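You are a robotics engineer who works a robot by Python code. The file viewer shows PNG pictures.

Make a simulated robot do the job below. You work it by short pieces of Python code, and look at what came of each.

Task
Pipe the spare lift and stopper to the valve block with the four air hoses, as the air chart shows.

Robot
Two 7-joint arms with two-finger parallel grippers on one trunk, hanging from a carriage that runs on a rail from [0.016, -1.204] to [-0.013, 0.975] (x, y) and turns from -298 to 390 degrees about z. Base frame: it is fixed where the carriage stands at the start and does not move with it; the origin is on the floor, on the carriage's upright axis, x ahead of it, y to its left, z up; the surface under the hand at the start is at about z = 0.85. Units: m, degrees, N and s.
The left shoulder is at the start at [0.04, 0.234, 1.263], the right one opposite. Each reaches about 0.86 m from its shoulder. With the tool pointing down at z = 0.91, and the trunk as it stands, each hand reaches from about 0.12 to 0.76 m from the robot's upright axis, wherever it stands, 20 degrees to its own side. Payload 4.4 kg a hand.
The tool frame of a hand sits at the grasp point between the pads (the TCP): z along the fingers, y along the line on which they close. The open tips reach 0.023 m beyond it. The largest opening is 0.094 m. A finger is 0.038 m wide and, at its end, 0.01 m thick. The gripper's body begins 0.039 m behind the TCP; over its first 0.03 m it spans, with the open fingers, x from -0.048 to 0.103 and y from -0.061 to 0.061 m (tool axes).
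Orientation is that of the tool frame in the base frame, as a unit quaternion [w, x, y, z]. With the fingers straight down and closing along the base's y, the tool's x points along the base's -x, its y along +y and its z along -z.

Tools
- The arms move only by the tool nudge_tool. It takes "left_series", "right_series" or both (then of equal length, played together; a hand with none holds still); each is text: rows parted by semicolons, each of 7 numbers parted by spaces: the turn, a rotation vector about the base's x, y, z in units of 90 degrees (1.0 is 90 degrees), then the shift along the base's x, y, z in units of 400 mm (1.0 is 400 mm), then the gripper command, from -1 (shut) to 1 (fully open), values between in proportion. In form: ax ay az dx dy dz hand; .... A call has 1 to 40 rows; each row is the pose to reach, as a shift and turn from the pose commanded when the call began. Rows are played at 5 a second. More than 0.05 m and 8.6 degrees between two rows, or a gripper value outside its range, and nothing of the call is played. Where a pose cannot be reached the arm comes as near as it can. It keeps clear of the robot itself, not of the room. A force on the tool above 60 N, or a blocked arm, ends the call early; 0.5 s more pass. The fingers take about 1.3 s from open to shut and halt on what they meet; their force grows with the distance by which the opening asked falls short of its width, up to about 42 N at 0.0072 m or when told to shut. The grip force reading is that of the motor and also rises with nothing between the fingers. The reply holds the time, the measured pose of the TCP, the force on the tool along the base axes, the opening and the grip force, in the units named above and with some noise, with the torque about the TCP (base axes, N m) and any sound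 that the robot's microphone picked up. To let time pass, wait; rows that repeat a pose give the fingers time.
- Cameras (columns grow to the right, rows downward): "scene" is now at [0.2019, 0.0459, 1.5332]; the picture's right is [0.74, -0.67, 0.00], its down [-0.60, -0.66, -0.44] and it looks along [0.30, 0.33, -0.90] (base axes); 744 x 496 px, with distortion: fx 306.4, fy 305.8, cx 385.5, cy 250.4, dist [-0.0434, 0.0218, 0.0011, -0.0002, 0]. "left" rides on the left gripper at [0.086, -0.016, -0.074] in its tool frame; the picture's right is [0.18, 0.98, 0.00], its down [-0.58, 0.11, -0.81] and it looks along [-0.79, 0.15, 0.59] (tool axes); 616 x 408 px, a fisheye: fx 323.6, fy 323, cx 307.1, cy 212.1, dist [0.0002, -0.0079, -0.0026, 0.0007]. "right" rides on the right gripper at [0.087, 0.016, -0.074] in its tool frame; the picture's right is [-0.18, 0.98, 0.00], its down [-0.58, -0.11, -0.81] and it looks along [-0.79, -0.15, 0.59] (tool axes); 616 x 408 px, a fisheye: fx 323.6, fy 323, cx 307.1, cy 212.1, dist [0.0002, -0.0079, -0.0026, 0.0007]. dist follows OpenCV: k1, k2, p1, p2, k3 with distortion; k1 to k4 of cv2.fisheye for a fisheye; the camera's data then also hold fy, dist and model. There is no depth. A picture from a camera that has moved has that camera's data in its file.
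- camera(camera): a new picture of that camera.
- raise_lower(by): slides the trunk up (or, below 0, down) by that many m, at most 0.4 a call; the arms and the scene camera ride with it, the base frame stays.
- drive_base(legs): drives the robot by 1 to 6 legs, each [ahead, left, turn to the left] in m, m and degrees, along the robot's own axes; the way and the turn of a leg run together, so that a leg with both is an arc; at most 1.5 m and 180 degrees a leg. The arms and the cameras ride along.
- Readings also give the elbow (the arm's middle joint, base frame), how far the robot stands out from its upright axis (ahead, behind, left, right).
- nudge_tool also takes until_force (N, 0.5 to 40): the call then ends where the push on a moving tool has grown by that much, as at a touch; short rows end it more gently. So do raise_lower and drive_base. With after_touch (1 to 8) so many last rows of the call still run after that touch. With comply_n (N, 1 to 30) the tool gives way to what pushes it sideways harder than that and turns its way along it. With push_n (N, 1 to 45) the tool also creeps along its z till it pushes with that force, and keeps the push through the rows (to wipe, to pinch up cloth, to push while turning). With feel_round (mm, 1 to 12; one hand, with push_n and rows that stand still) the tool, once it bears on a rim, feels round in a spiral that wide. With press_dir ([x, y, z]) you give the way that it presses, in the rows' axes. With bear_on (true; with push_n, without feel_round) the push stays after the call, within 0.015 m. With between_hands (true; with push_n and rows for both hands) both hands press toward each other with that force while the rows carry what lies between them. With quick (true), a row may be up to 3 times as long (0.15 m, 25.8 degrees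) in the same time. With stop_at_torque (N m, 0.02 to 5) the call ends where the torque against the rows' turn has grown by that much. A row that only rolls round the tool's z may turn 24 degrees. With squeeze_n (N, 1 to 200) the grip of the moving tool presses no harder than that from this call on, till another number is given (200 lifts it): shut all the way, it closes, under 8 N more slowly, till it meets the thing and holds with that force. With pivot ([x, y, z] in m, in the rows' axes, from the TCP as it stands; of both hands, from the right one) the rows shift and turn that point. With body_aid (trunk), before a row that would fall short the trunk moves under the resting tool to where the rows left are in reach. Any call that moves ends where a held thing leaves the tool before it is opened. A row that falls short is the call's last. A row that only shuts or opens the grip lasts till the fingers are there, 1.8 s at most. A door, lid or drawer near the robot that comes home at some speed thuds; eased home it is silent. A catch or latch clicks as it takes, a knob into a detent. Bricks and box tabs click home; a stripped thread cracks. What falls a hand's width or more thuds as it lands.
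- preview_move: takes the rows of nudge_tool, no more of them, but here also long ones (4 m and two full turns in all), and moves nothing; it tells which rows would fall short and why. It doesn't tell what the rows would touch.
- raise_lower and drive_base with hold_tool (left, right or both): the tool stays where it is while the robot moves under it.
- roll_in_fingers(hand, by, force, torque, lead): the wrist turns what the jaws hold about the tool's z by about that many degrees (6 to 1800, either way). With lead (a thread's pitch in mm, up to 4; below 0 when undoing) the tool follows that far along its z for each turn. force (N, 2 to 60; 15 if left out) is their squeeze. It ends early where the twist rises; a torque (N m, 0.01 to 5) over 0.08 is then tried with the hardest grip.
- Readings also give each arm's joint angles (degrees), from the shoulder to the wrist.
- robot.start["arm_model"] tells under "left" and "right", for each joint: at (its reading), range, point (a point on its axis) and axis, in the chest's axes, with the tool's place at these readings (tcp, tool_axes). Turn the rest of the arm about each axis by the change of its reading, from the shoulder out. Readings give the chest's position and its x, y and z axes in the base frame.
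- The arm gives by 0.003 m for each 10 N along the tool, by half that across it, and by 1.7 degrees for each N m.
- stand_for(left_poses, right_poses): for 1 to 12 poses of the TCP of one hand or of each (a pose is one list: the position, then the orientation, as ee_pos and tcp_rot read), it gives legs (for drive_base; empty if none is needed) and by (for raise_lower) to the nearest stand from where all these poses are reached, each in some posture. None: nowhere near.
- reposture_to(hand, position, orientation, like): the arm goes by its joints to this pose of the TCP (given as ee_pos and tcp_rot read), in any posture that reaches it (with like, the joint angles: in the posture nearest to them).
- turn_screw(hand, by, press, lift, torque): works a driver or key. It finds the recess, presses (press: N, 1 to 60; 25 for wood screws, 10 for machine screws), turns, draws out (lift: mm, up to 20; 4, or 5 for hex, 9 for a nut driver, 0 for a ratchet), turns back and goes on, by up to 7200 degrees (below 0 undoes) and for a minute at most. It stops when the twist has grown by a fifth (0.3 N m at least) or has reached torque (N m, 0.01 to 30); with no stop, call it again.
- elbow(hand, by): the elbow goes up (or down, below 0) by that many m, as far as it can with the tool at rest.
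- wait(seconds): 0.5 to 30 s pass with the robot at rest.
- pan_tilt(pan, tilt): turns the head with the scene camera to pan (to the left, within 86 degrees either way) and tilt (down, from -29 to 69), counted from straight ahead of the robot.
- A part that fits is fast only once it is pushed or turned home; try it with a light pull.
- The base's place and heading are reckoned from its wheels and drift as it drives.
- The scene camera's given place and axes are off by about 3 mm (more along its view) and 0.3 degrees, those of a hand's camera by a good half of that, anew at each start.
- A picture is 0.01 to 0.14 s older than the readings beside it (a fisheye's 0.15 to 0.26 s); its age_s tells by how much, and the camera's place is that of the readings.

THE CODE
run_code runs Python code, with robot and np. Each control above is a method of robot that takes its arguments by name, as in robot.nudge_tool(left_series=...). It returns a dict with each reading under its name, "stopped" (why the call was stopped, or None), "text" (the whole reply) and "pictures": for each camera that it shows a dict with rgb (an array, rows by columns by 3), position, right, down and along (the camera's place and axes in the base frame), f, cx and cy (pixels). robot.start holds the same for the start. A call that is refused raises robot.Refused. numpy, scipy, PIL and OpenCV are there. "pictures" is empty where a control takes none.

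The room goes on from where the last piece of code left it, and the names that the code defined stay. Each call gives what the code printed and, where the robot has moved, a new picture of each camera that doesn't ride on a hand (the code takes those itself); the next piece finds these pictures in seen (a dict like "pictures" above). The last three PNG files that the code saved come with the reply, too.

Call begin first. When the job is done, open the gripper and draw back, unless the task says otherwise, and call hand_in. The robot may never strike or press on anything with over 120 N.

Request:
begin()

```text
The code runs in /workdir/runs/start0.
time_s: 0.0
left_ee_pos: [0.3566, 0.43, 1.1958]
left_tcp_rot: [0.0, 0.001, 1.0, -0.001]
left_wrist_force: [-0.5, 0.8, 0.3]
left_ft_torque: [0.02, -0.01, -0.03]
left_gripper_width: 0.0939
left_gripper_force: 0.0
left_joint angles: [38.7, 78.3, -15.1, 124.4, 96.2, -115.1, 41.2]
left_elbow: [0.1161, 0.5986, 1.2155]
right_ee_pos: [0.512, 0.0768, 1.1391]
right_tcp_rot: [0.0, 0.0, 1.0, 0.0]
right_wrist_force: [-0.8, 0.0, 0.4]
right_ft_torque: [0.0, -0.01, 0.01]
right_gripper_width: 0.094
right_gripper_force: 0.0
right_joint angles: [73.9, -0.3, -61.4, 83.1, 68.6, -115.2, 74.5]
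right_elbow: [0.4054, -0.2028, 1.1741]
trunk travel left (down, up): [-0.4, 0.37]
robot x, y, heading: [0.0036, 0.0004, 0.0]
stands out: [0.56, 0.094, 0.677, 0.302]
chest position: [-0.0003, -0.0005, 1.2645]
chest axes: [[1.0, 0.0, 0.0], [0.0, 1.0, 0.0], [0.0, 0.0, 1.0]]
head pan, tilt: [47.6, 63.8]
at 0 s; pictures: scene
```

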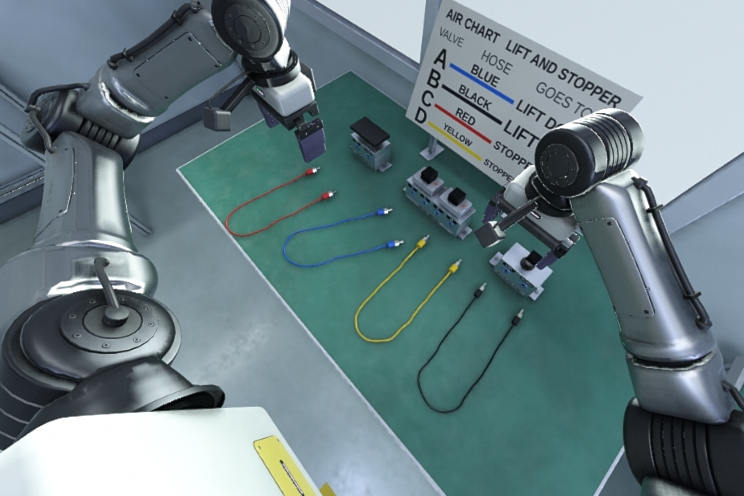

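```python
import numpy as np, cv2, json
from PIL import Image
print(robot.start.keys())
print(robot.start['arm_model'])
for c in ['scene','left','right']:
    r=robot.camera(camera=c)
    p=r['pictures'][c]
    print(c,{k:v for k,v in p.items() if k!='rgb'})
    Image.fromarray(p['rgb']).resize((p['rgb'].shape[1]*2,p['rgb'].shape[0]*2),Image.LANCZOS).save(f'{c}.png')
print(r['text'])
```

```text
dict_keys(['stopped', 'text', 'time_s', 'left_ee_pos', 'left_tcp_rot', 'left_wrist_force', 'left_ft_torque', 'left_gripper_width', 'left_gripper_force', 'left_joint angles', 'left_elbow', 'right_ee_pos', 'right_tcp_rot', 'right_wrist_force', 'right_ft_torque', 'right_gripper_width', 'right_gripper_force', 'right_joint angles', 'right_elbow', 'trunk travel left (down, up)', 'robot x, y, heading', 'stands out', 'chest position', 'chest axes', 'head pan, tilt', 'pictures', 'arm_model'])
{'left': {'at': [38.73, 78.3, -15.1, 124.36, 96.23, -115.09, 41.22], 'range': [[-66.0, 170.0], [-23.0, 147.0], [-147.0, 147.0], [2.0, 144.0], [-164.0, 164.0], [-115.0, 115.0], [-172.0, 172.0]], 'point': [[0.04, 0.1614, 0.0], [0.04, 0.2344, 0.0], [0.0543, 0.3444, -0.0178], [0.1161, 0.5994, -0.0466], [0.2065, 0.5617, 0.0006], [0.3574, 0.4297, 0.0944], [0.3574, 0.4297, 0.0394]], 'axis': [[0.0, -1.0, 0.0], [0.7801, 0.0, 0.6257], [-0.1269, -0.9792, 0.1582], [0.3882, -0.1958, -0.9005], [-0.6819, 0.5962, -0.4236], [-0.6583, -0.7527, 0.0004], [0.0006, 0.0001, 1.0]], 'slides': [False, False, False, False, False, False, False], 'tcp': [0.3573, 0.4297, -0.0676], 'tool_axes': [[-1.0, -0.0008, 0.0006], [-0.0008, 1.0, -0.0001], [-0.0006, -0.0001, -1.0]]}, 'right': {'at': [73.92, -0.31, -61.37, 83.12, 68.57, -115.16, 74.46], 'range': [[-66.0, 170.0], [-23.0, 147.0], [-147.0, 147.0], [2.0, 144.0], [-164.0, 164.0],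 [-115.0, 115.0], [-172.0, 172.0]], 'point': [[0.04, -0.1614, 0.0], [0.04, -0.2343, 0.0], [0.148, -0.2338, -0.0311], [0.4039, -0.2049, -0.0893], [0.4585, -0.1172, -0.0553], [0.5121, 0.0758, 0.0388], [0.5121, 0.0758, -0.0162]], 'axis': [[0.0, -1.0, 0.0], [-0.277, 0.0, -0.9609], [0.9609, 0.0053, -0.277], [0.2456, -0.4792, 0.8426], [0.2425, 0.872, 0.4252], [0.9634, -0.2681, 0.0004], [0.0004, -0.0001, -1.0]], 'slides': [False, False, False, False, False, False, False], 'tcp': [0.5122, 0.0758, -0.1232], 'tool_axes': [[-1.0, 0.0002, -0.0004], [0.0002, 1.0, -0.0001], [0.0004, -0.0001, -1.0]]}}
scene {'position': array([0.2019, 0.0459, 1.5332]), 'right': array([ 0.7389, -0.6738,  0.    ]), 'down': array([-0.6048, -0.6632, -0.441 ]), 'along': array([ 0.2971,  0.3258, -0.8975]), 'f': 306.4, 'cx': 385.5, 'cy': 250.4, 'fy': 305.8, 'dist': array([-0.0434,  0.0218,  0.0011, -0.0002,  0.    ]), 'model': 'radial', 'age_s': 0.02}
left {'position': array([0.2705, 0.4147, 1.2709]), 'right': array([-1.845e-01,  9.829e-01,  4.000e-04]), 'down': array([0.5827, 0.1091, 0.8054]), 'along': array([ 0.7916,  0.1487, -0.5928]), 'f': 323.6, 'cx': 307.1, 'cy': 212.1, 'fy': 323.0, 'dist': array([ 0.0002, -0.0079, -0.0026,  0.0007]), 'model': 'fisheye', 'age_s': 0.202}
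right {'position': array([0.4262, 0.0927, 1.2128]), 'right': array([ 1.831e-01,  9.831e-01, -3.000e-04]), 'down': array([ 0.5811, -0.1079,  0.8066]), 'along': array([ 0.793 , -0.1478, -0.591 ]), 'f': 323.6, 'cx': 307.1, 'cy': 212.1, 'fy': 323.0, 'dist': array([ 0.0002, -0.0079, -0.0026,  0.0007]), 'model': 'fisheye', 'age_s': 0.234}
taken
at 0 s; pictures: scene.png, left.png, right.png
```

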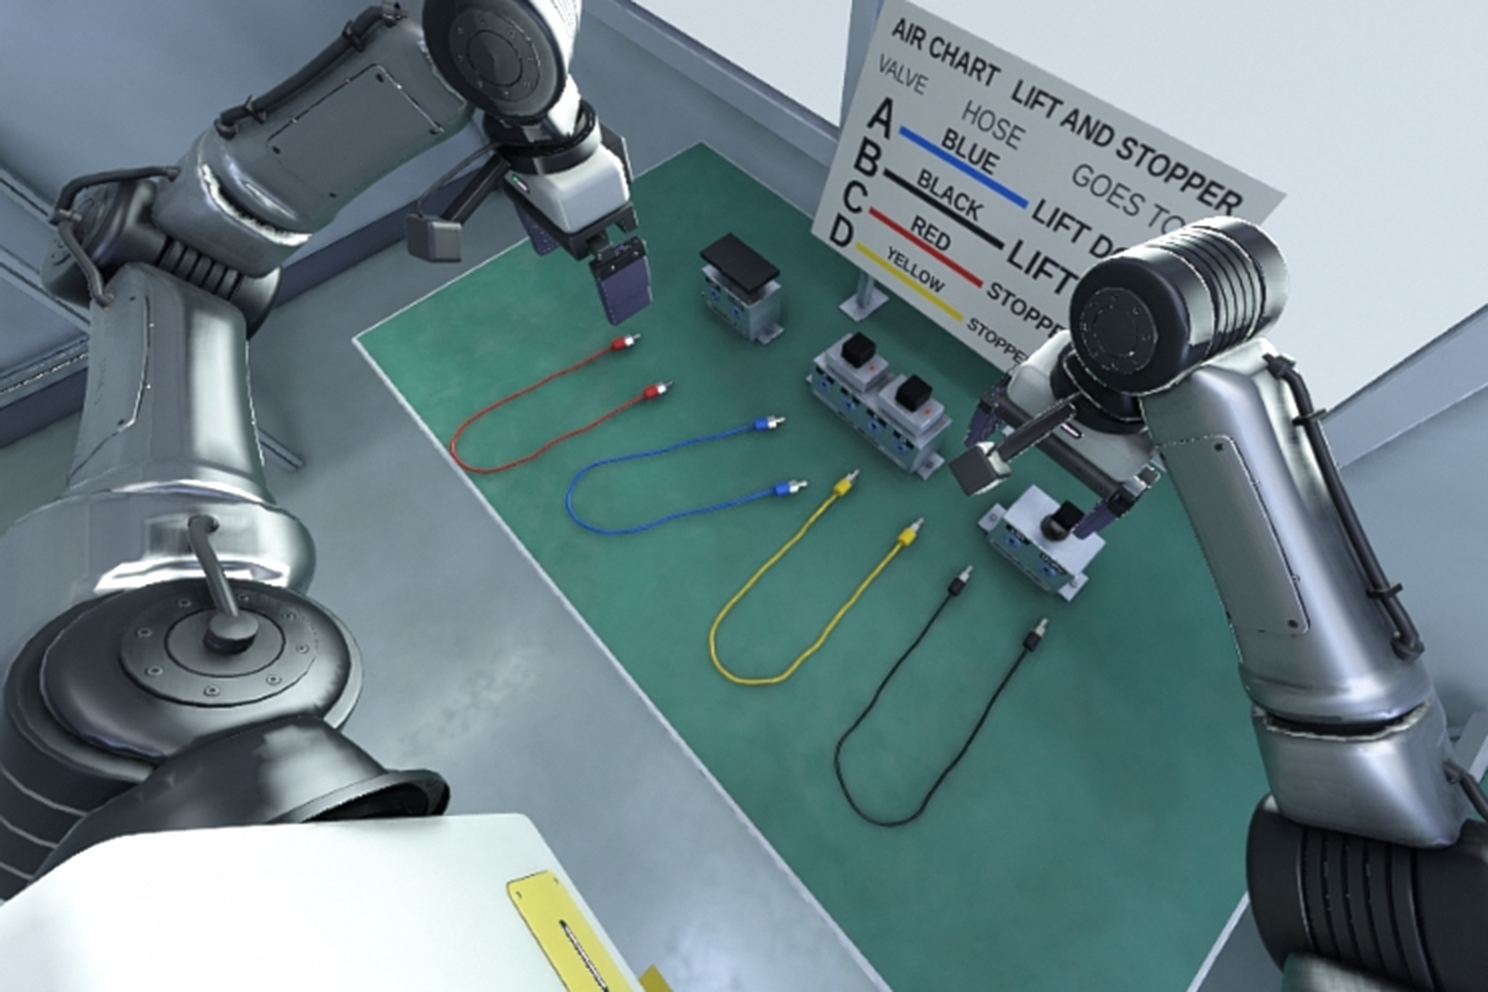

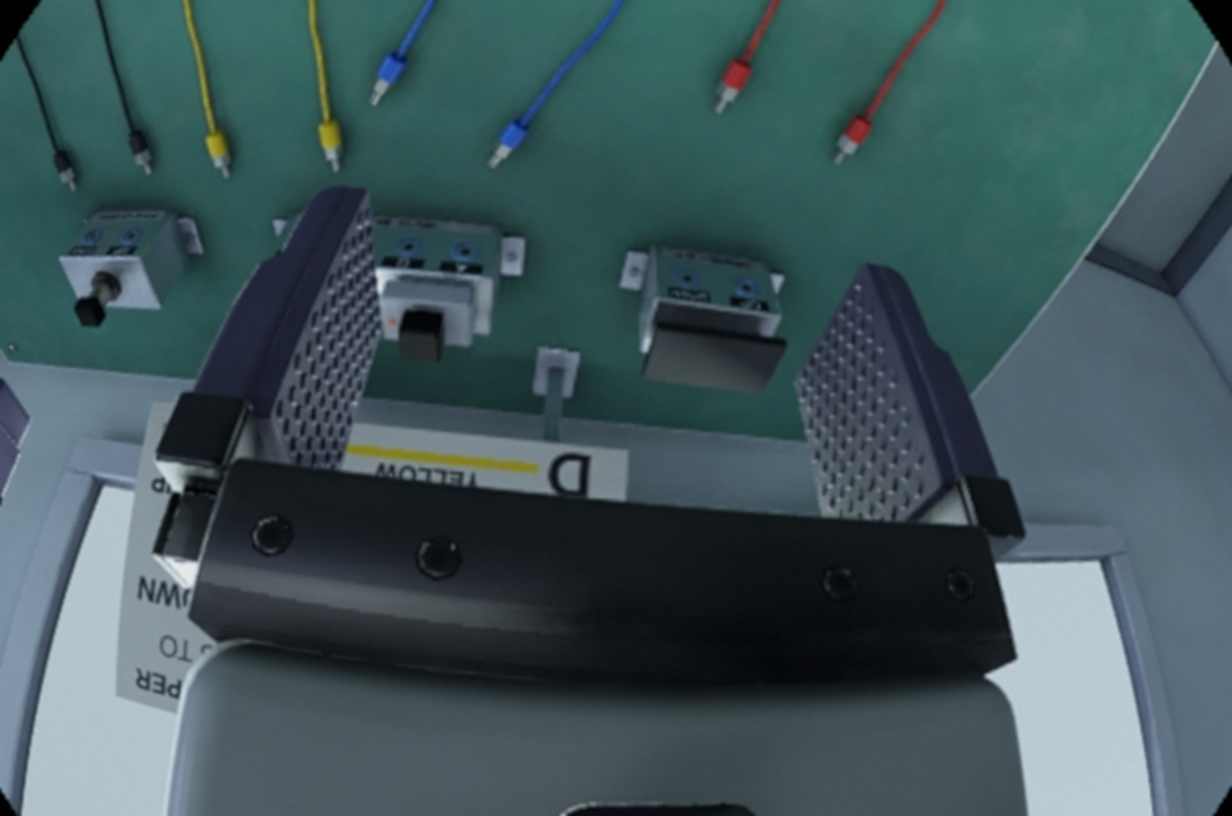

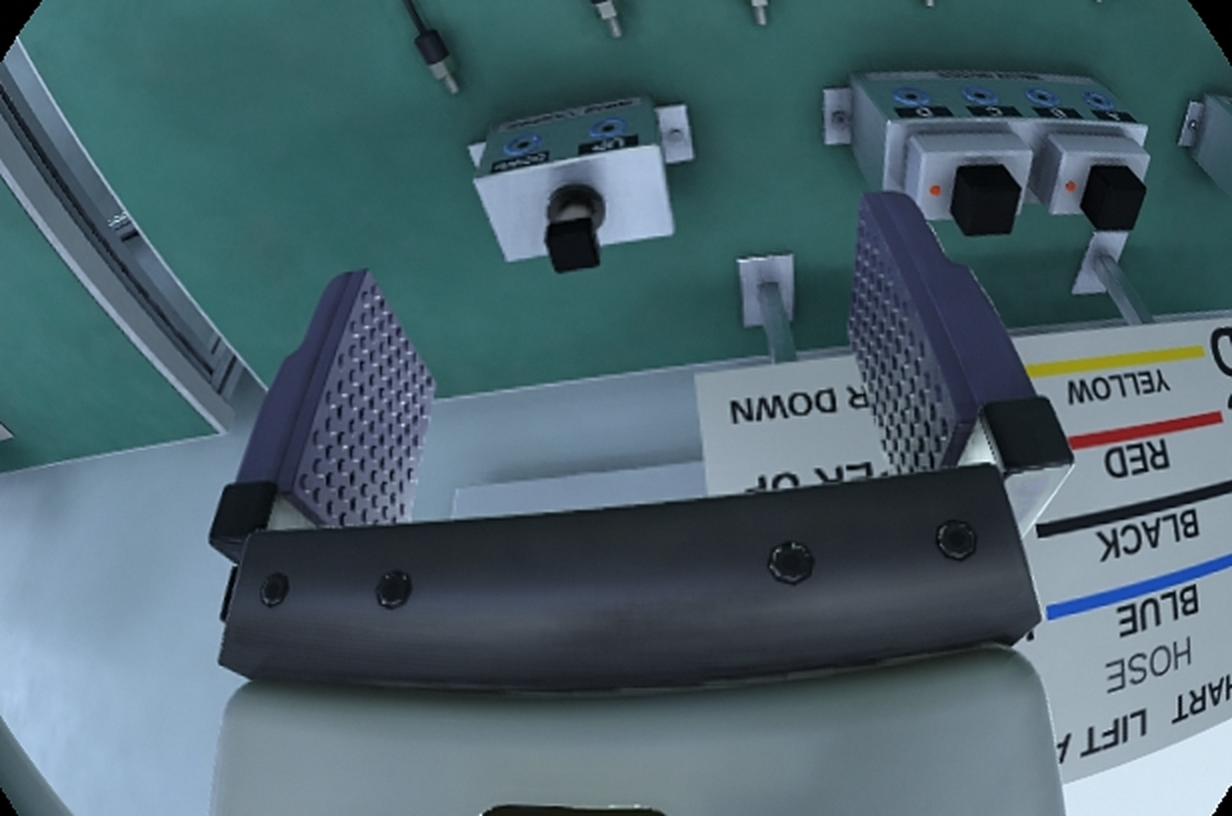

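```python
from scipy.spatial.transform import Rotation as Rot, Slerp
import pickle, os
def q2R(q): return Rot.from_quat([q[1],q[2],q[3],q[0]])
def R2q(R):
    q=R.as_quat(); return [q[3],q[0],q[1],q[2]]
def Kmat(p): return np.array([[p['f'],0,p['cx']],[0,p['fy'],p['cy']],[0,0,1.]])
def Rc(p): 
    M=np.array([p['right'],p['down'],p['along']]).T
    u,s,vt=np.linalg.svd(M); return u@vt
def rays(p,uv):
    uv=np.array(uv,float).reshape(-1,1,2)
    if p['model']=='fisheye':
        x=(uv[:,0,0]-p['cx'])/p['f']; y=(uv[:,0,1]-p['cy'])/p['fy']
        td=np.hypot(x,y); th=td.copy(); k=p['dist']
        for i in range(20):
            th=td/(1+k[0]*th**2+k[1]*th**4+k[2]*th**6+k[3]*th**8)
        s=np.sin(th)/np.maximum(td,1e-9)
        d=np.c_[x*s,y*s,np.cos(th)]
    else:
        n=cv2.undistortPointsIter(uv,Kmat(p),np.array(p['dist']),None,None,(3,50,1e-9)).reshape(-1,2)
        d=np.c_[n,np.ones(len(n))]
    d=d@Rc(p).T
    return d/np.linalg.norm(d,axis=1,keepdims=True)
def proj(p,X):
    X=np.array(X,float).reshape(-1,3)
    c=(X-p['position'])@Rc(p)
    if p['model']=='fisheye':
        r=np.hypot(c[:,0],c[:,1]); th=np.arctan2(r,c[:,2]); k=p['dist']
        td=th*(1+k[0]*th**2+k[1]*th**4+k[2]*th**6+k[3]*th**8)
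        s=td/np.maximum(r,1e-12)
        return np.c_[p['cx']+p['f']*c[:,0]*s,p['cy']+p['fy']*c[:,1]*s]
    x=c[:,0]/c[:,2]; y=c[:,1]/c[:,2]; k=p['dist']; r2=x*x+y*y
    f=1+k[0]*r2+k[1]*r2**2+k[4]*r2**3
    xd=x*f+2*k[2]*x*y+k[3]*(r2+2*x*x); yd=y*f+k[2]*(r2+2*y*y)+2*k[3]*x*y
    return np.c_[p['cx']+p['f']*xd,p['cy']+p['fy']*yd]
def onz(p,uv,z):
    d=rays(p,uv); t=(z-p['position'][2])/d[:,2]
    return p['position']+d*t[:,None]
def tri(obs):
    A=np.zeros((3,3)); b=np.zeros(3)
    for p,uv in obs:
        d=rays(p,uv)[0]; M=np.eye(3)-np.outer(d,d); A+=M; b+=M@p['position']
    X=np.linalg.solve(A,b)
    return X,[np.round(proj(p,X)[0]-np.array(uv),1) for p,uv in obs]
S={}
def upd(r):
    for k,v in r.items():
        if k not in('pictures','text'): S[k]=v
    return r
upd(robot.start)
PICS=[]
def cam(c):
    r=robot.camera(camera=c); p=r['pictures'][c]; p['name']=c
    if c!='scene':
        p['tcp']=np.array(S[c+'_ee_pos']); p['q']=np.array(S[c+'_tcp_rot']); p['w']=S[c+'_gripper_width']
    PICS.append(p); p['id']=len(PICS)-1
    return p
def show(p,name,box=None,s=2,rot=False):
    im=Image.fromarray(p['rgb'])
    if box: im=im.crop(box)
    im=im.resize((int(im.width*s),int(im.height*s)),Image.BICUBIC)
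    if rot: im=im.rotate(180)
    im.save(name)
def pose(h): return np.array(S[h+'_ee_pos']),q2R(S[h+'_tcp_rot'])
def st(h):
    p,R=pose(h)
    print(h,'t',S['time_s'],'pos',np.round(p,4),'q',np.round(S[h+'_tcp_rot'],3),'F',S[h+'_wrist_force'],'T',S[h+'_ft_torque'],'w',S[h+'_gripper_width'],'gf',S[h+'_gripper_force'],'J',S[h+'_joint angles'],'stop',S.get('stopped'))
np.set_printoptions(precision=4,suppress=True,linewidth=160)
sc=robot.start['pictures']['scene']
for n,uv in dict(r1=(311,171),r2=(328,195),b1=(383,212),b2=(393,244),y1=(422,243),y2=(454,268),k1=(479,293),k2=(517,319),c1=(178,170),c2=(351,72),e=(445,495),v1=(465,233),l1=(385,166),s1=(536,293),s2=(497,260),post=(432,152)).items():
    print(n,onz(sc,uv,0.855))
rows=';'.join(f'0 0 0 {-0.1*i/10/0.4} {-0.33*i/10/0.4} 0 1' for i in range(1,11))
r=upd(robot.nudge_tool(right_series=rows)); print(r['text'])
p=cam('scene'); show(p,'scene.png',(330,0,744,330),3.5)
```

```text
r1 [[0.4398 0.6214 0.855 ]]
r2 [[0.4243 0.5216 0.855 ]]
b1 [[0.4976 0.3799 0.855 ]]
b2 [[0.4522 0.2927 0.855 ]]
y1 [[0.5077 0.2459 0.855 ]]
y2 [[0.5163 0.1463 0.855 ]]
k1 [[0.5124 0.0647 0.855 ]]
k2 [[ 0.5286 -0.0329  0.855 ]]
c1 [[0.1585 0.8885 0.855 ]]
c2 [[0.8103 0.8936 0.855 ]]
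e [[ 0.1756 -0.1415  0.855 ]]
v1 [[0.6093 0.1923 0.855 ]]
l1 [[0.6074 0.4926 0.855 ]]
s1 [[ 0.611  -0.0259  0.855 ]]
s2 [[0.6101 0.0894 0.855 ]]
post [[0.7463 0.4392 0.855 ]]
time_s: 2.5
left_ee_pos: [0.3567, 0.4302, 1.1959]
left_tcp_rot: [0.0, 0.0, 1.0, -0.001]
left_wrist_force: [-0.4, -0.5, 0.5]
left_ft_torque: [-0.01, 0.01, -0.05]
left_gripper_width: 0.0939
left_gripper_force: 0.0
left_joint angles: [38.9, 78.3, -15.2, 124.3, 96.3, -115.1, 41.2]
left_elbow: [0.1161, 0.5986, 1.2155]
right_ee_pos: [0.4116, -0.2547, 1.1412]
right_tcp_rot: [0.001, 0.0, 1.0, 0.001]
right_wrist_force: [-0.3, -0.2, -0.2]
right_ft_torque: [0.0, -0.02, 0.0]
right_gripper_width: 0.094
right_gripper_force: 0.1
right_joint angles: [84.6, 58.9, -76.2, 126.5, 93.2, -98.9, 67.4]
right_elbow: [0.2587, -0.5396, 1.252]
right joints allow a turn about the tool's z of: [100.0, -240.0]
trunk travel left (down, up): [-0.4, 0.37]
robot x, y, heading: [0.0036, 0.0004, 0.0]
stands out: [0.462, 0.094, 0.678, 0.61]
chest position: [-0.0001, -0.0004, 1.2641]
chest axes: [[1.0, 0.0001, 0.0002], [-0.0001, 1.0, 0.0001], [-0.0002, -0.0001, 1.0]]
head pan, tilt: [47.6, 63.8]
at 2 s; pictures: scene, scene.png
```

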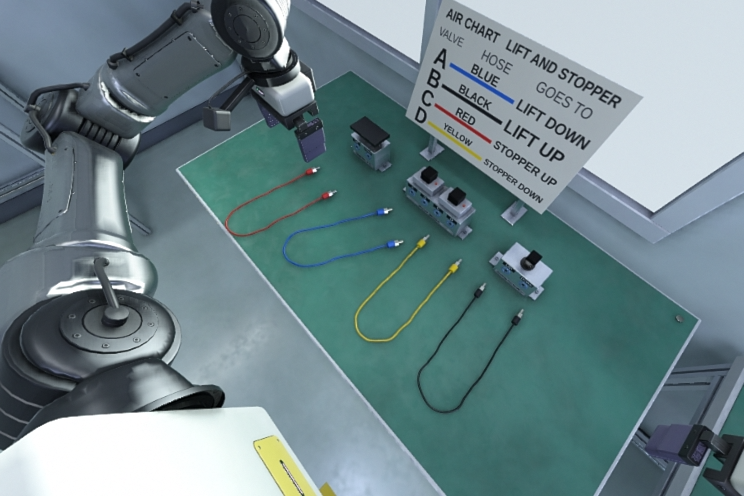

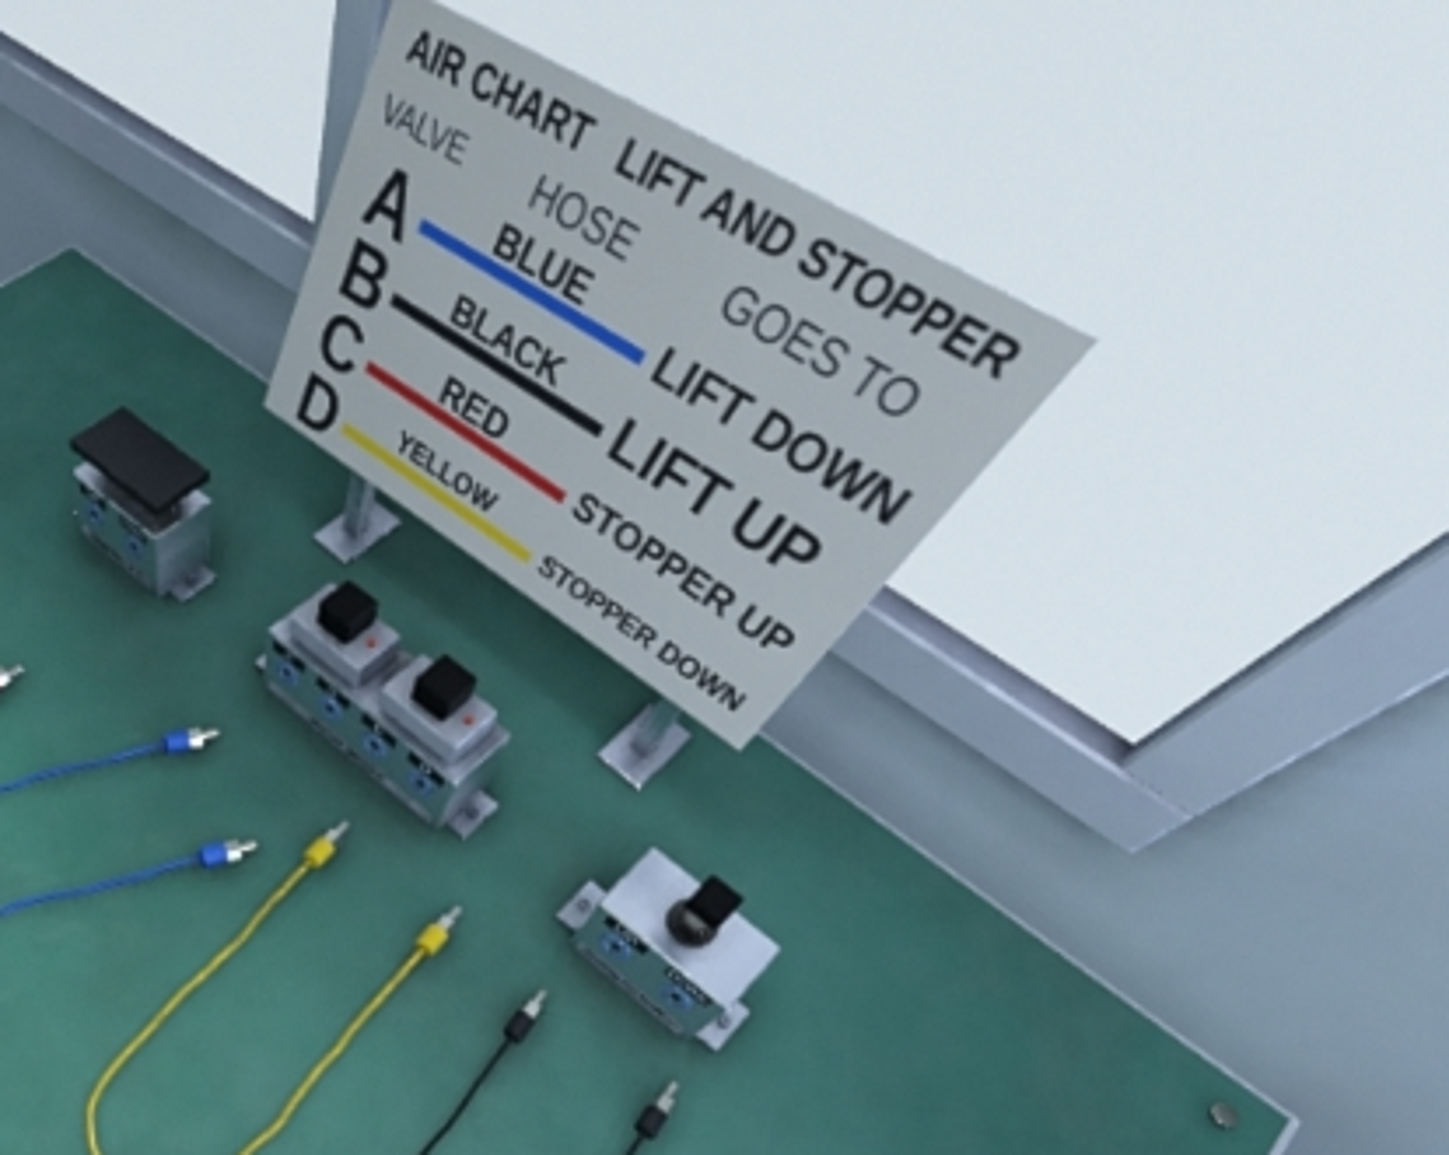

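```python
r=upd(robot.pan_tilt(pan=80,tilt=25)); p=cam('scene'); show(p,'a.png',None,1.5)
r=upd(robot.pan_tilt(pan=10,tilt=45)); 
```

```text
at 6 s; pictures: scene, a.png
```

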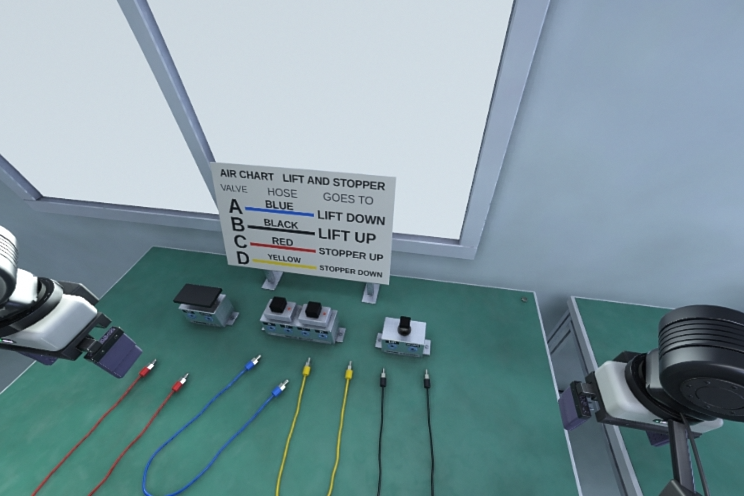

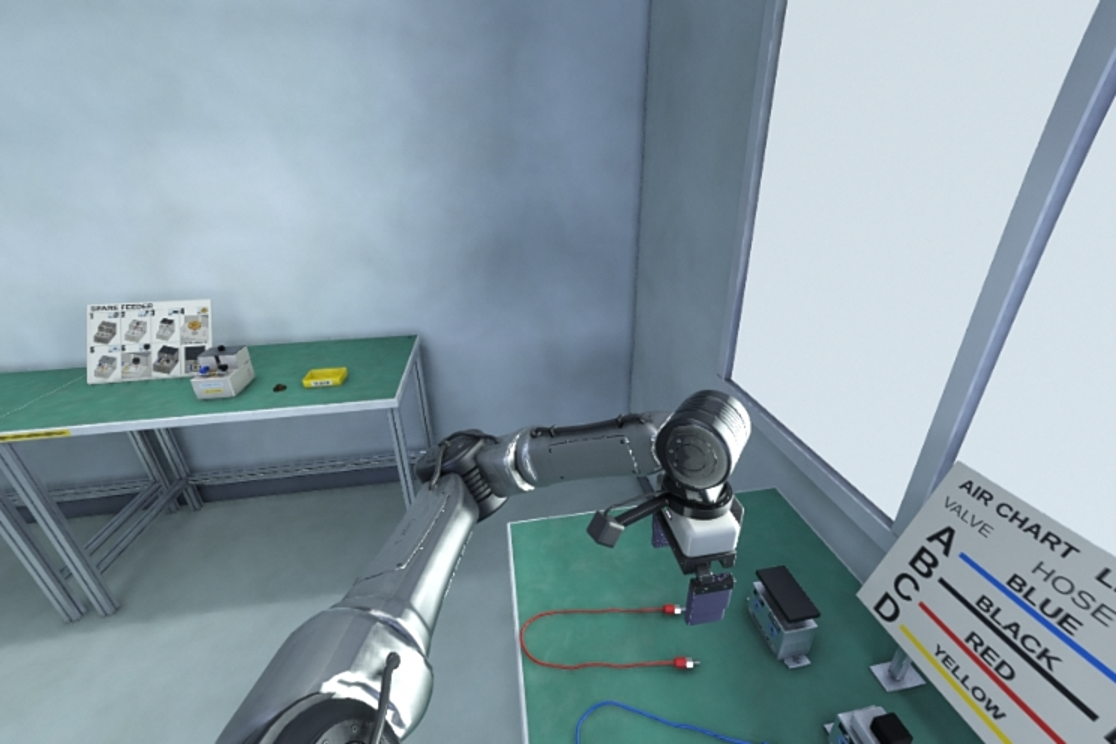

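```python
G={'left':1.0,'right':1.0}
def mkrows(h,wps,step=0.03,dang=6.0,hold=0,frm=None):
    p0,R0=pose(h) if frm is None else frm
    rows=[]; pc,Rc_=p0,R0
    for wp in wps:
        p1=pc if wp[0] is None else np.array(wp[0],float)
        R1=Rc_ if wp[1] is None else wp[1]
        g=wp[2] if len(wp)>2 and wp[2] is not None else G[h]
        rv=(R1*Rc_.inv()).as_rotvec()
        n=max(1,int(np.ceil(max(np.linalg.norm(p1-pc)/step,np.degrees(np.linalg.norm(rv))/dang)-1e-9)))
        for i in range(1,n+1):
            t=i/n
            R=Rot.from_rotvec(rv*t)*Rc_; p=pc+(p1-pc)*t
            rows.append(list(np.degrees((R*R0.inv()).as_rotvec())/90)+list((p-p0)/0.4)+[g])
        pc,Rc_=p1,R1; G[h]=g
    rows+= [rows[-1]]*hold
    return rows
def fmt(rows): return ';'.join(' '.join(f'{v:.6f}' for v in r) for r in rows)
def move(h,wps,step=0.03,dang=6.0,hold=0,**kw):
    rows=mkrows(h,wps,step,dang,hold)
    r=upd(robot.nudge_tool(**{h+'_series':fmt(rows)},**kw))
    if r['stopped']: print('STOPPED:',r['stopped'])
    return r
def preview(h,wps,step=0.3,dang=45):
    g=G[h]; rows=mkrows(h,wps,step,dang); G[h]=g
    r=robot.preview_move(**{h+'_series':fmt(rows)}); return r['text']
Rdown=q2R([0,0,1,0])
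def ori(yaw=0,tilt=0,flip=False):
    # tilt>0: fingers lean forward along the yaw direction
    R=Rdown*(Rot.from_euler('z',180,degrees=True) if flip else Rot.identity())
    return Rot.from_euler('z',yaw,degrees=True)*Rot.from_euler('y',-tilt,degrees=True)*R
print(ori(0,30).as_matrix())
r=upd(robot.drive_base(legs=[[0,0.45,0]])); print(r['text'])
r=upd(robot.pan_tilt(pan=-15,tilt=60))
```

```text
[[-0.866  0.     0.5  ]
 [ 0.     1.     0.   ]
 [-0.5    0.    -0.866]]
time_s: 8.8
left_ee_pos: [0.3498, 0.8828, 1.1959]
left_tcp_rot: [0.0, 0.0, 1.0, -0.001]
left_wrist_force: [0.0, 0.3, 0.8]
left_ft_torque: [-0.01, 0.01, -0.01]
left_gripper_width: 0.0939
left_gripper_force: 0.1
left_joint angles: [38.9, 78.3, -15.2, 124.3, 96.3, -115.1, 41.2]
left_elbow: [0.1101, 1.0507, 1.2144]
right_ee_pos: [0.4051, 0.1995, 1.1395]
right_tcp_rot: [0.0, -0.001, 1.0, 0.0]
right_wrist_force: [-0.3, 0.3, -1.0]
right_ft_torque: [0.0, -0.01, -0.05]
right_gripper_width: 0.094
right_gripper_force: 0.0
right_joint angles: [84.6, 58.8, -76.3, 126.5, 93.1, -98.9, 67.6]
right_elbow: [0.2545, -0.0888, 1.2499]
trunk travel left (down, up): [-0.4, 0.37]
robot x, y, heading: [-0.0075, 0.4513, -0.1]
stands out: [0.462, 0.094, 0.678, 0.61]
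chest position: [-0.0064, 0.4534, 1.2634]
chest axes: [[1.0, 0.0013, 0.0002], [-0.0013, 1.0, 0.0002], [-0.0002, -0.0002, 1.0]]
head pan, tilt: [9.9, 45.1]
at 10 s; pictures: scene
```

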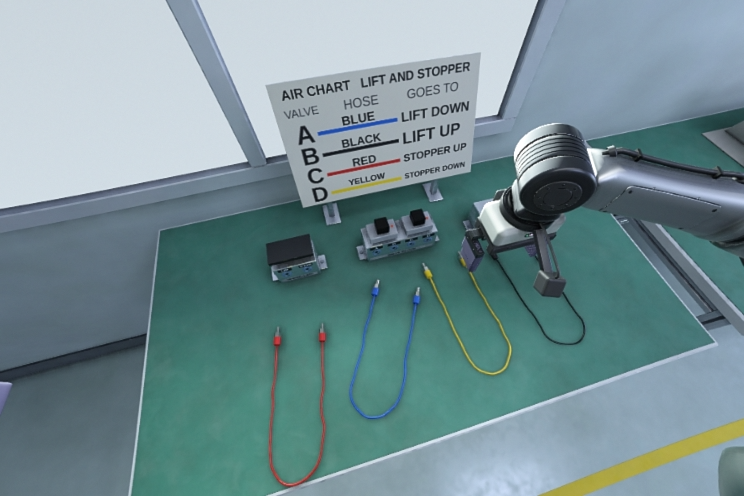

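```python
r=move('right',[((0.42,0.27,1.02),ori(0,10)),((0.51,0.275,0.95),ori(0,12))],hold=2); st('right')
robot.wait(seconds=0.5)
p=cam('right'); show(p,'a.png',None,2.2,rot=True); print(p['id'])
```

```text
right t 12.5 pos [0.5097 0.2735 0.9493] q [ 0.101 -0.001  0.995 -0.001] F [0.2, -0.1, 0.1] T [-0.03, 0.01, 0.02] w 0.094 gf 0.1 J [68.1, 41.6, -86.6, 106.3, 60.3, -79.3, 66.9] stop None
2
at 13 s; pictures: scene, a.png
```

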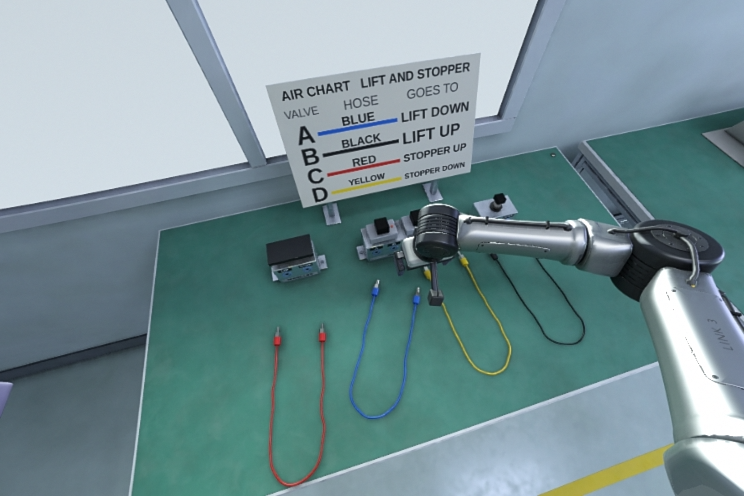

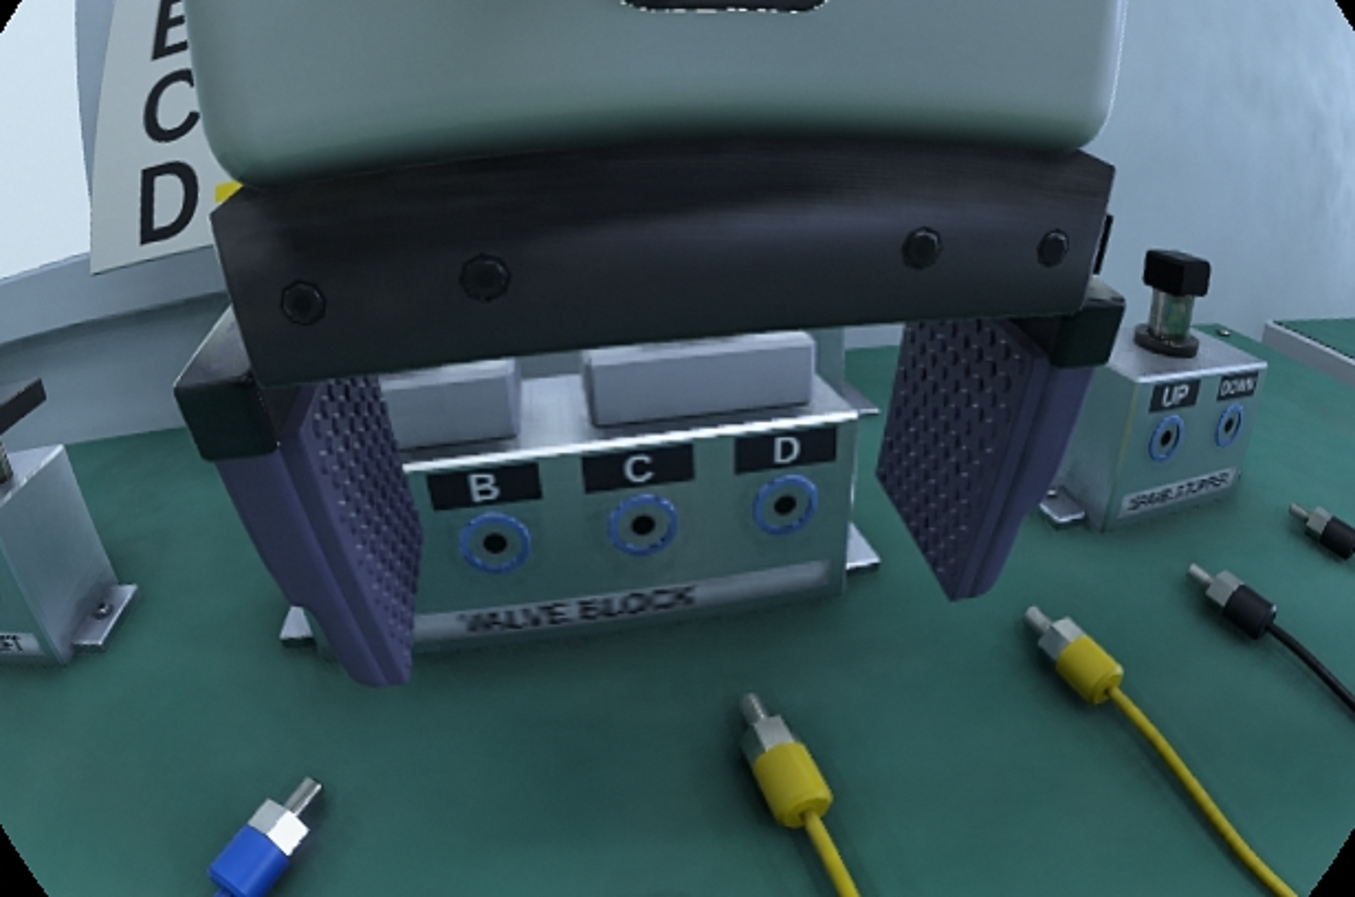

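```python
def look(pos,R,h='right',g=None,step=0.03):
    r=move(h,[(pos,R,g)],step=step,hold=1)
    upd(robot.wait(seconds=0.5))
    p=cam(h); return p
views=[((0.51,0.31,0.95),ori(0,12)),((0.51,0.40,0.95),ori(0,12)),((0.51,0.47,0.95),ori(15,12)),((0.51,0.55,0.95),ori(5,12)),((0.51,0.60,0.95),ori(0,12))]
ids=[]
for pos,R in views:
    p=look(pos,R); ids.append(p['id']); st('right')
def mosaic(ids,name,cols=2,box=(0,0,616,290),s=1.3,rot=True):
    ims=[]
    for i in ids:
        im=Image.fromarray(PICS[i]['rgb']).crop(box); im=im.resize((int(im.width*s),int(im.height*s)),Image.BICUBIC)
        ims.append(im.rotate(180) if rot else im)
    w,h=ims[0].size; M=Image.new('RGB',(w*cols,h*((len(ims)+cols-1)//cols)))
    for k,im in enumerate(ims): M.paste(im,((k%cols)*w,(k//cols)*h))
    M.save(name)
mosaic(ids,'a.png'); print(ids)
show(PICS[ids[3]],'b.png',None,2.2,rot=True)
```

```text
right t 14.4 pos [0.5102 0.3107 0.9498] q [0.108 0.001 0.994 0.002] F [-0.1, 0.6, 0.3] T [0.01, -0.02, 0.03] w 0.094 gf 0.1 J [69.0, 36.8, -87.5, 105.1, 59.5, -80.1, 70.5] stop None
right t 16.0 pos [0.509  0.4025 0.9501] q [ 0.106 -0.001  0.994 -0.002] F [0.2, -0.1, -0.2] T [0.01, 0.01, -0.01] w 0.094 gf 0.0 J [69.5, 24.0, -88.2, 99.5, 58.5, -83.9, 76.8] stop None
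right t 17.7 pos [0.51   0.469  0.9503] q [ 0.103 -0.127  0.986  0.015] F [0.0, 0.1, 1.1] T [0.0, 0.0, -0.01] w 0.094 gf 0.1 J [70.5, 15.6, -89.5, 93.1, 60.2, -80.8, 64.5] stop None
right t 19.4 pos [0.51   0.5502 0.949 ] q [ 0.105 -0.046  0.993  0.003] F [-0.3, -0.5, -0.2] T [-0.03, 0.03, 0.0] w 0.094 gf 0.1 J [69.3, 2.5, -88.3, 81.4, 57.7, -84.5, 74.6] stop None
right t 20.9 pos [0.5084 0.5992 0.9484] q [0.102 0.001 0.995 0.002] F [0.1, 0.1, 0.3] T [0.02, 0.0, 0.05] w 0.094 gf 0.0 J [69.6, -5.6, -88.2, 72.3, 57.9, -84.8, 79.0] stop None
[3, 4, 5, 6, 7]
at 21 s; pictures: scene, a.png, b.png
```

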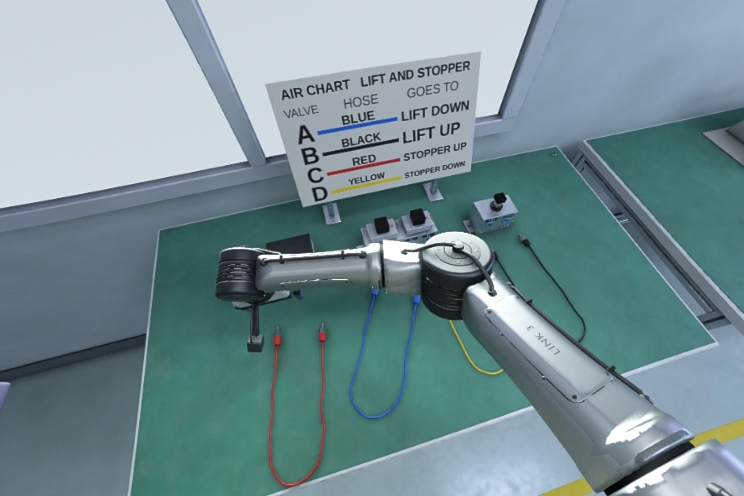

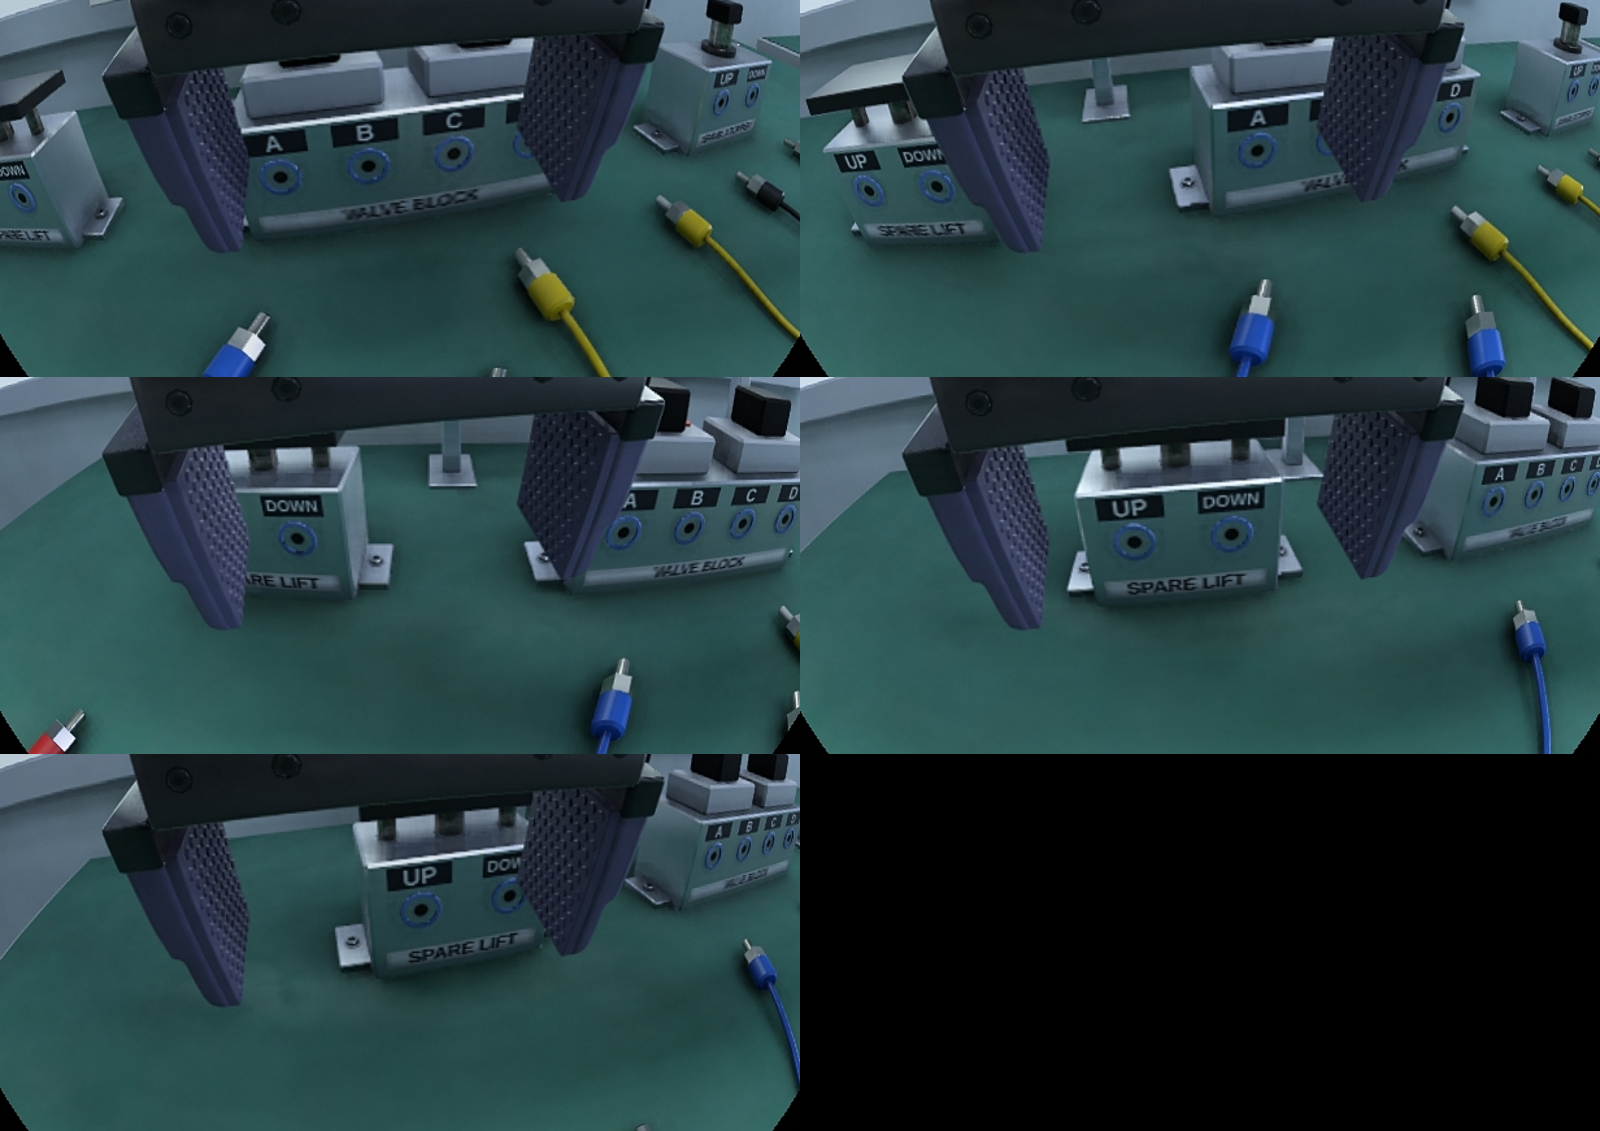

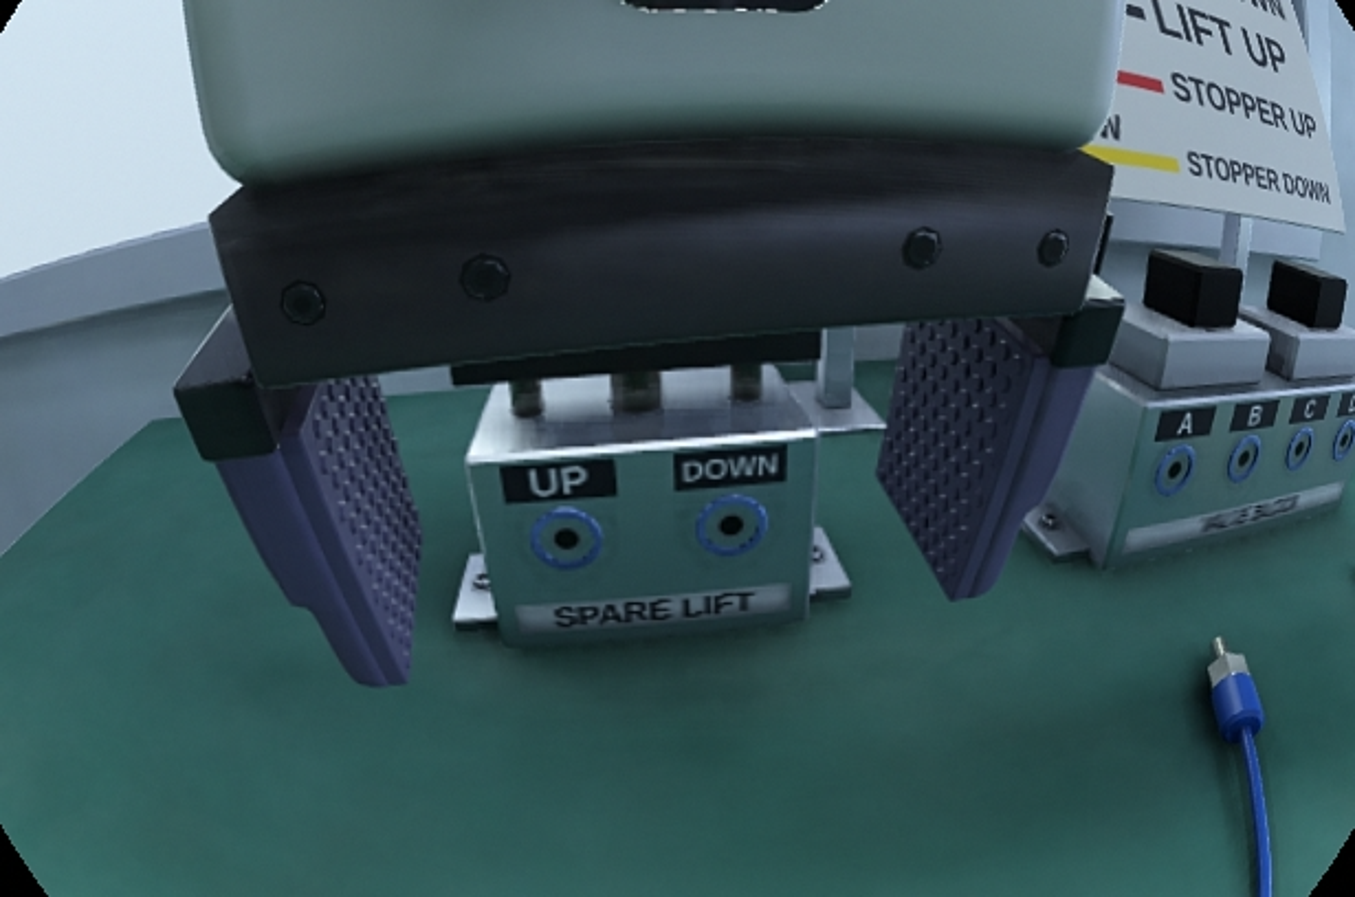

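```python
views=[((0.55,0.55,0.94),ori(0,15)),((0.54,0.54,1.00),ori(-20,-10)),((0.55,0.335,1.00),ori(20,-10)),((0.555,0.32,0.93),ori(0,15)),((0.555,0.26,0.93),ori(0,15)),((0.55,0.25,0.98),ori(-25,-5)),((0.52,0.10,0.95),ori(-15,12)),((0.555,0.03,0.93),ori(0,15)),((0.54,0.01,1.0),ori(20,-10)),((0.51,-0.01,0.95),ori(10,12))]
ids=[]
for pos,R in views:
    p=look(pos,R); ids.append(p['id']); st('right')
mosaic(ids[:6],'a.png'); mosaic(ids[6:],'b.png'); print(ids)
```

```text
right t 22.5 pos [0.5512 0.5495 0.9421] q [ 0.13   0.001  0.992 -0.002] F [-0.2, 0.1, -0.3] T [0.02, 0.01, 0.0] w 0.094 gf 0.0 J [70.4, 0.1, -89.0, 72.3, 56.4, -81.0, 74.7] stop None
right t 24.7 pos [0.5419 0.5396 1.0007] q [-0.086  0.17   0.981  0.017] F [0.6, 0.5, 0.3] T [-0.02, 0.0, 0.02] w 0.094 gf 0.1 J [70.9, -1.0, -75.5, 64.4, 76.3, -95.6, 82.7] stop None
right t 27.2 pos [0.5494 0.3357 1.0009] q [-0.083 -0.172  0.982 -0.016] F [0.5, 0.1, 0.7] T [-0.02, -0.02, 0.0] w 0.094 gf 0.0 J [72.0, 24.9, -78.6, 83.6, 79.1, -99.4, 37.7] stop None
right t 29.5 pos [0.5553 0.32   0.9285] q [0.131 0.    0.991 0.002] F [-0.3, -0.6, 0.2] T [0.01, 0.05, -0.01] w 0.094 gf 0.0 J [62.2, 31.8, -79.5, 94.8, 53.0, -80.1, 62.9] stop None
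right t 31.1 pos [0.5559 0.2587 0.9313] q [0.131 0.    0.991 0.002] F [-0.2, 0.7, 0.4] T [-0.02, 0.01, 0.01] w 0.094 gf 0.1 J [62.0, 39.3, -79.0, 96.7, 55.2, -77.1, 58.2] stop None
right t 33.2 pos [0.5493 0.2517 0.9796] q [-0.046  0.216  0.975  0.008] F [-0.7, 0.3, -0.2] T [0.02, 0.0, 0.02] w 0.094 gf 0.1 J [65.9, 36.8, -72.9, 89.1, 75.8, -93.4, 74.4] stop None
right t 35.3 pos [0.521  0.0989 0.9489] q [ 0.105  0.131  0.986 -0.015] F [-1.3, 0.3, 0.2] T [0.0, 0.01, 0.0] w 0.094 gf 0.0 J [59.4, 58.3, -74.1, 101.4, 62.0, -76.6, 59.0] stop None
right t 36.9 pos [0.5551 0.0303 0.9303] q [0.131 0.    0.991 0.   ] F [0.1, 0.5, 0.3] T [0.0, 0.01, 0.0] w 0.094 gf 0.1 J [58.0, 60.4, -73.3, 89.0, 67.0, -65.2, 30.4] stop None
right t 39.1 pos [0.5394 0.0096 1.0005] q [-0.087 -0.175  0.981 -0.015] F [0.3, -1.1, 0.8] T [0.02, 0.02, -0.02] w 0.094 gf 0.1 J [70.8, 56.6, -77.0, 80.1, 80.7, -95.2, 2.6] stop None
right t 41.3 pos [ 0.5106 -0.0089  0.9495] q [ 0.105 -0.085  0.991  0.008] F [-0.9, -0.8, 0.3] T [-0.02, 0.01, 0.03] w 0.094 gf 0.1 J [58.2, 69.1, -73.6, 94.4, 74.3, -65.9, 16.3] stop None
[8, 9, 10, 11, 12, 13, 14, 15, 16, 17]
at 41 s; pictures: scene, a.png, b.png
```

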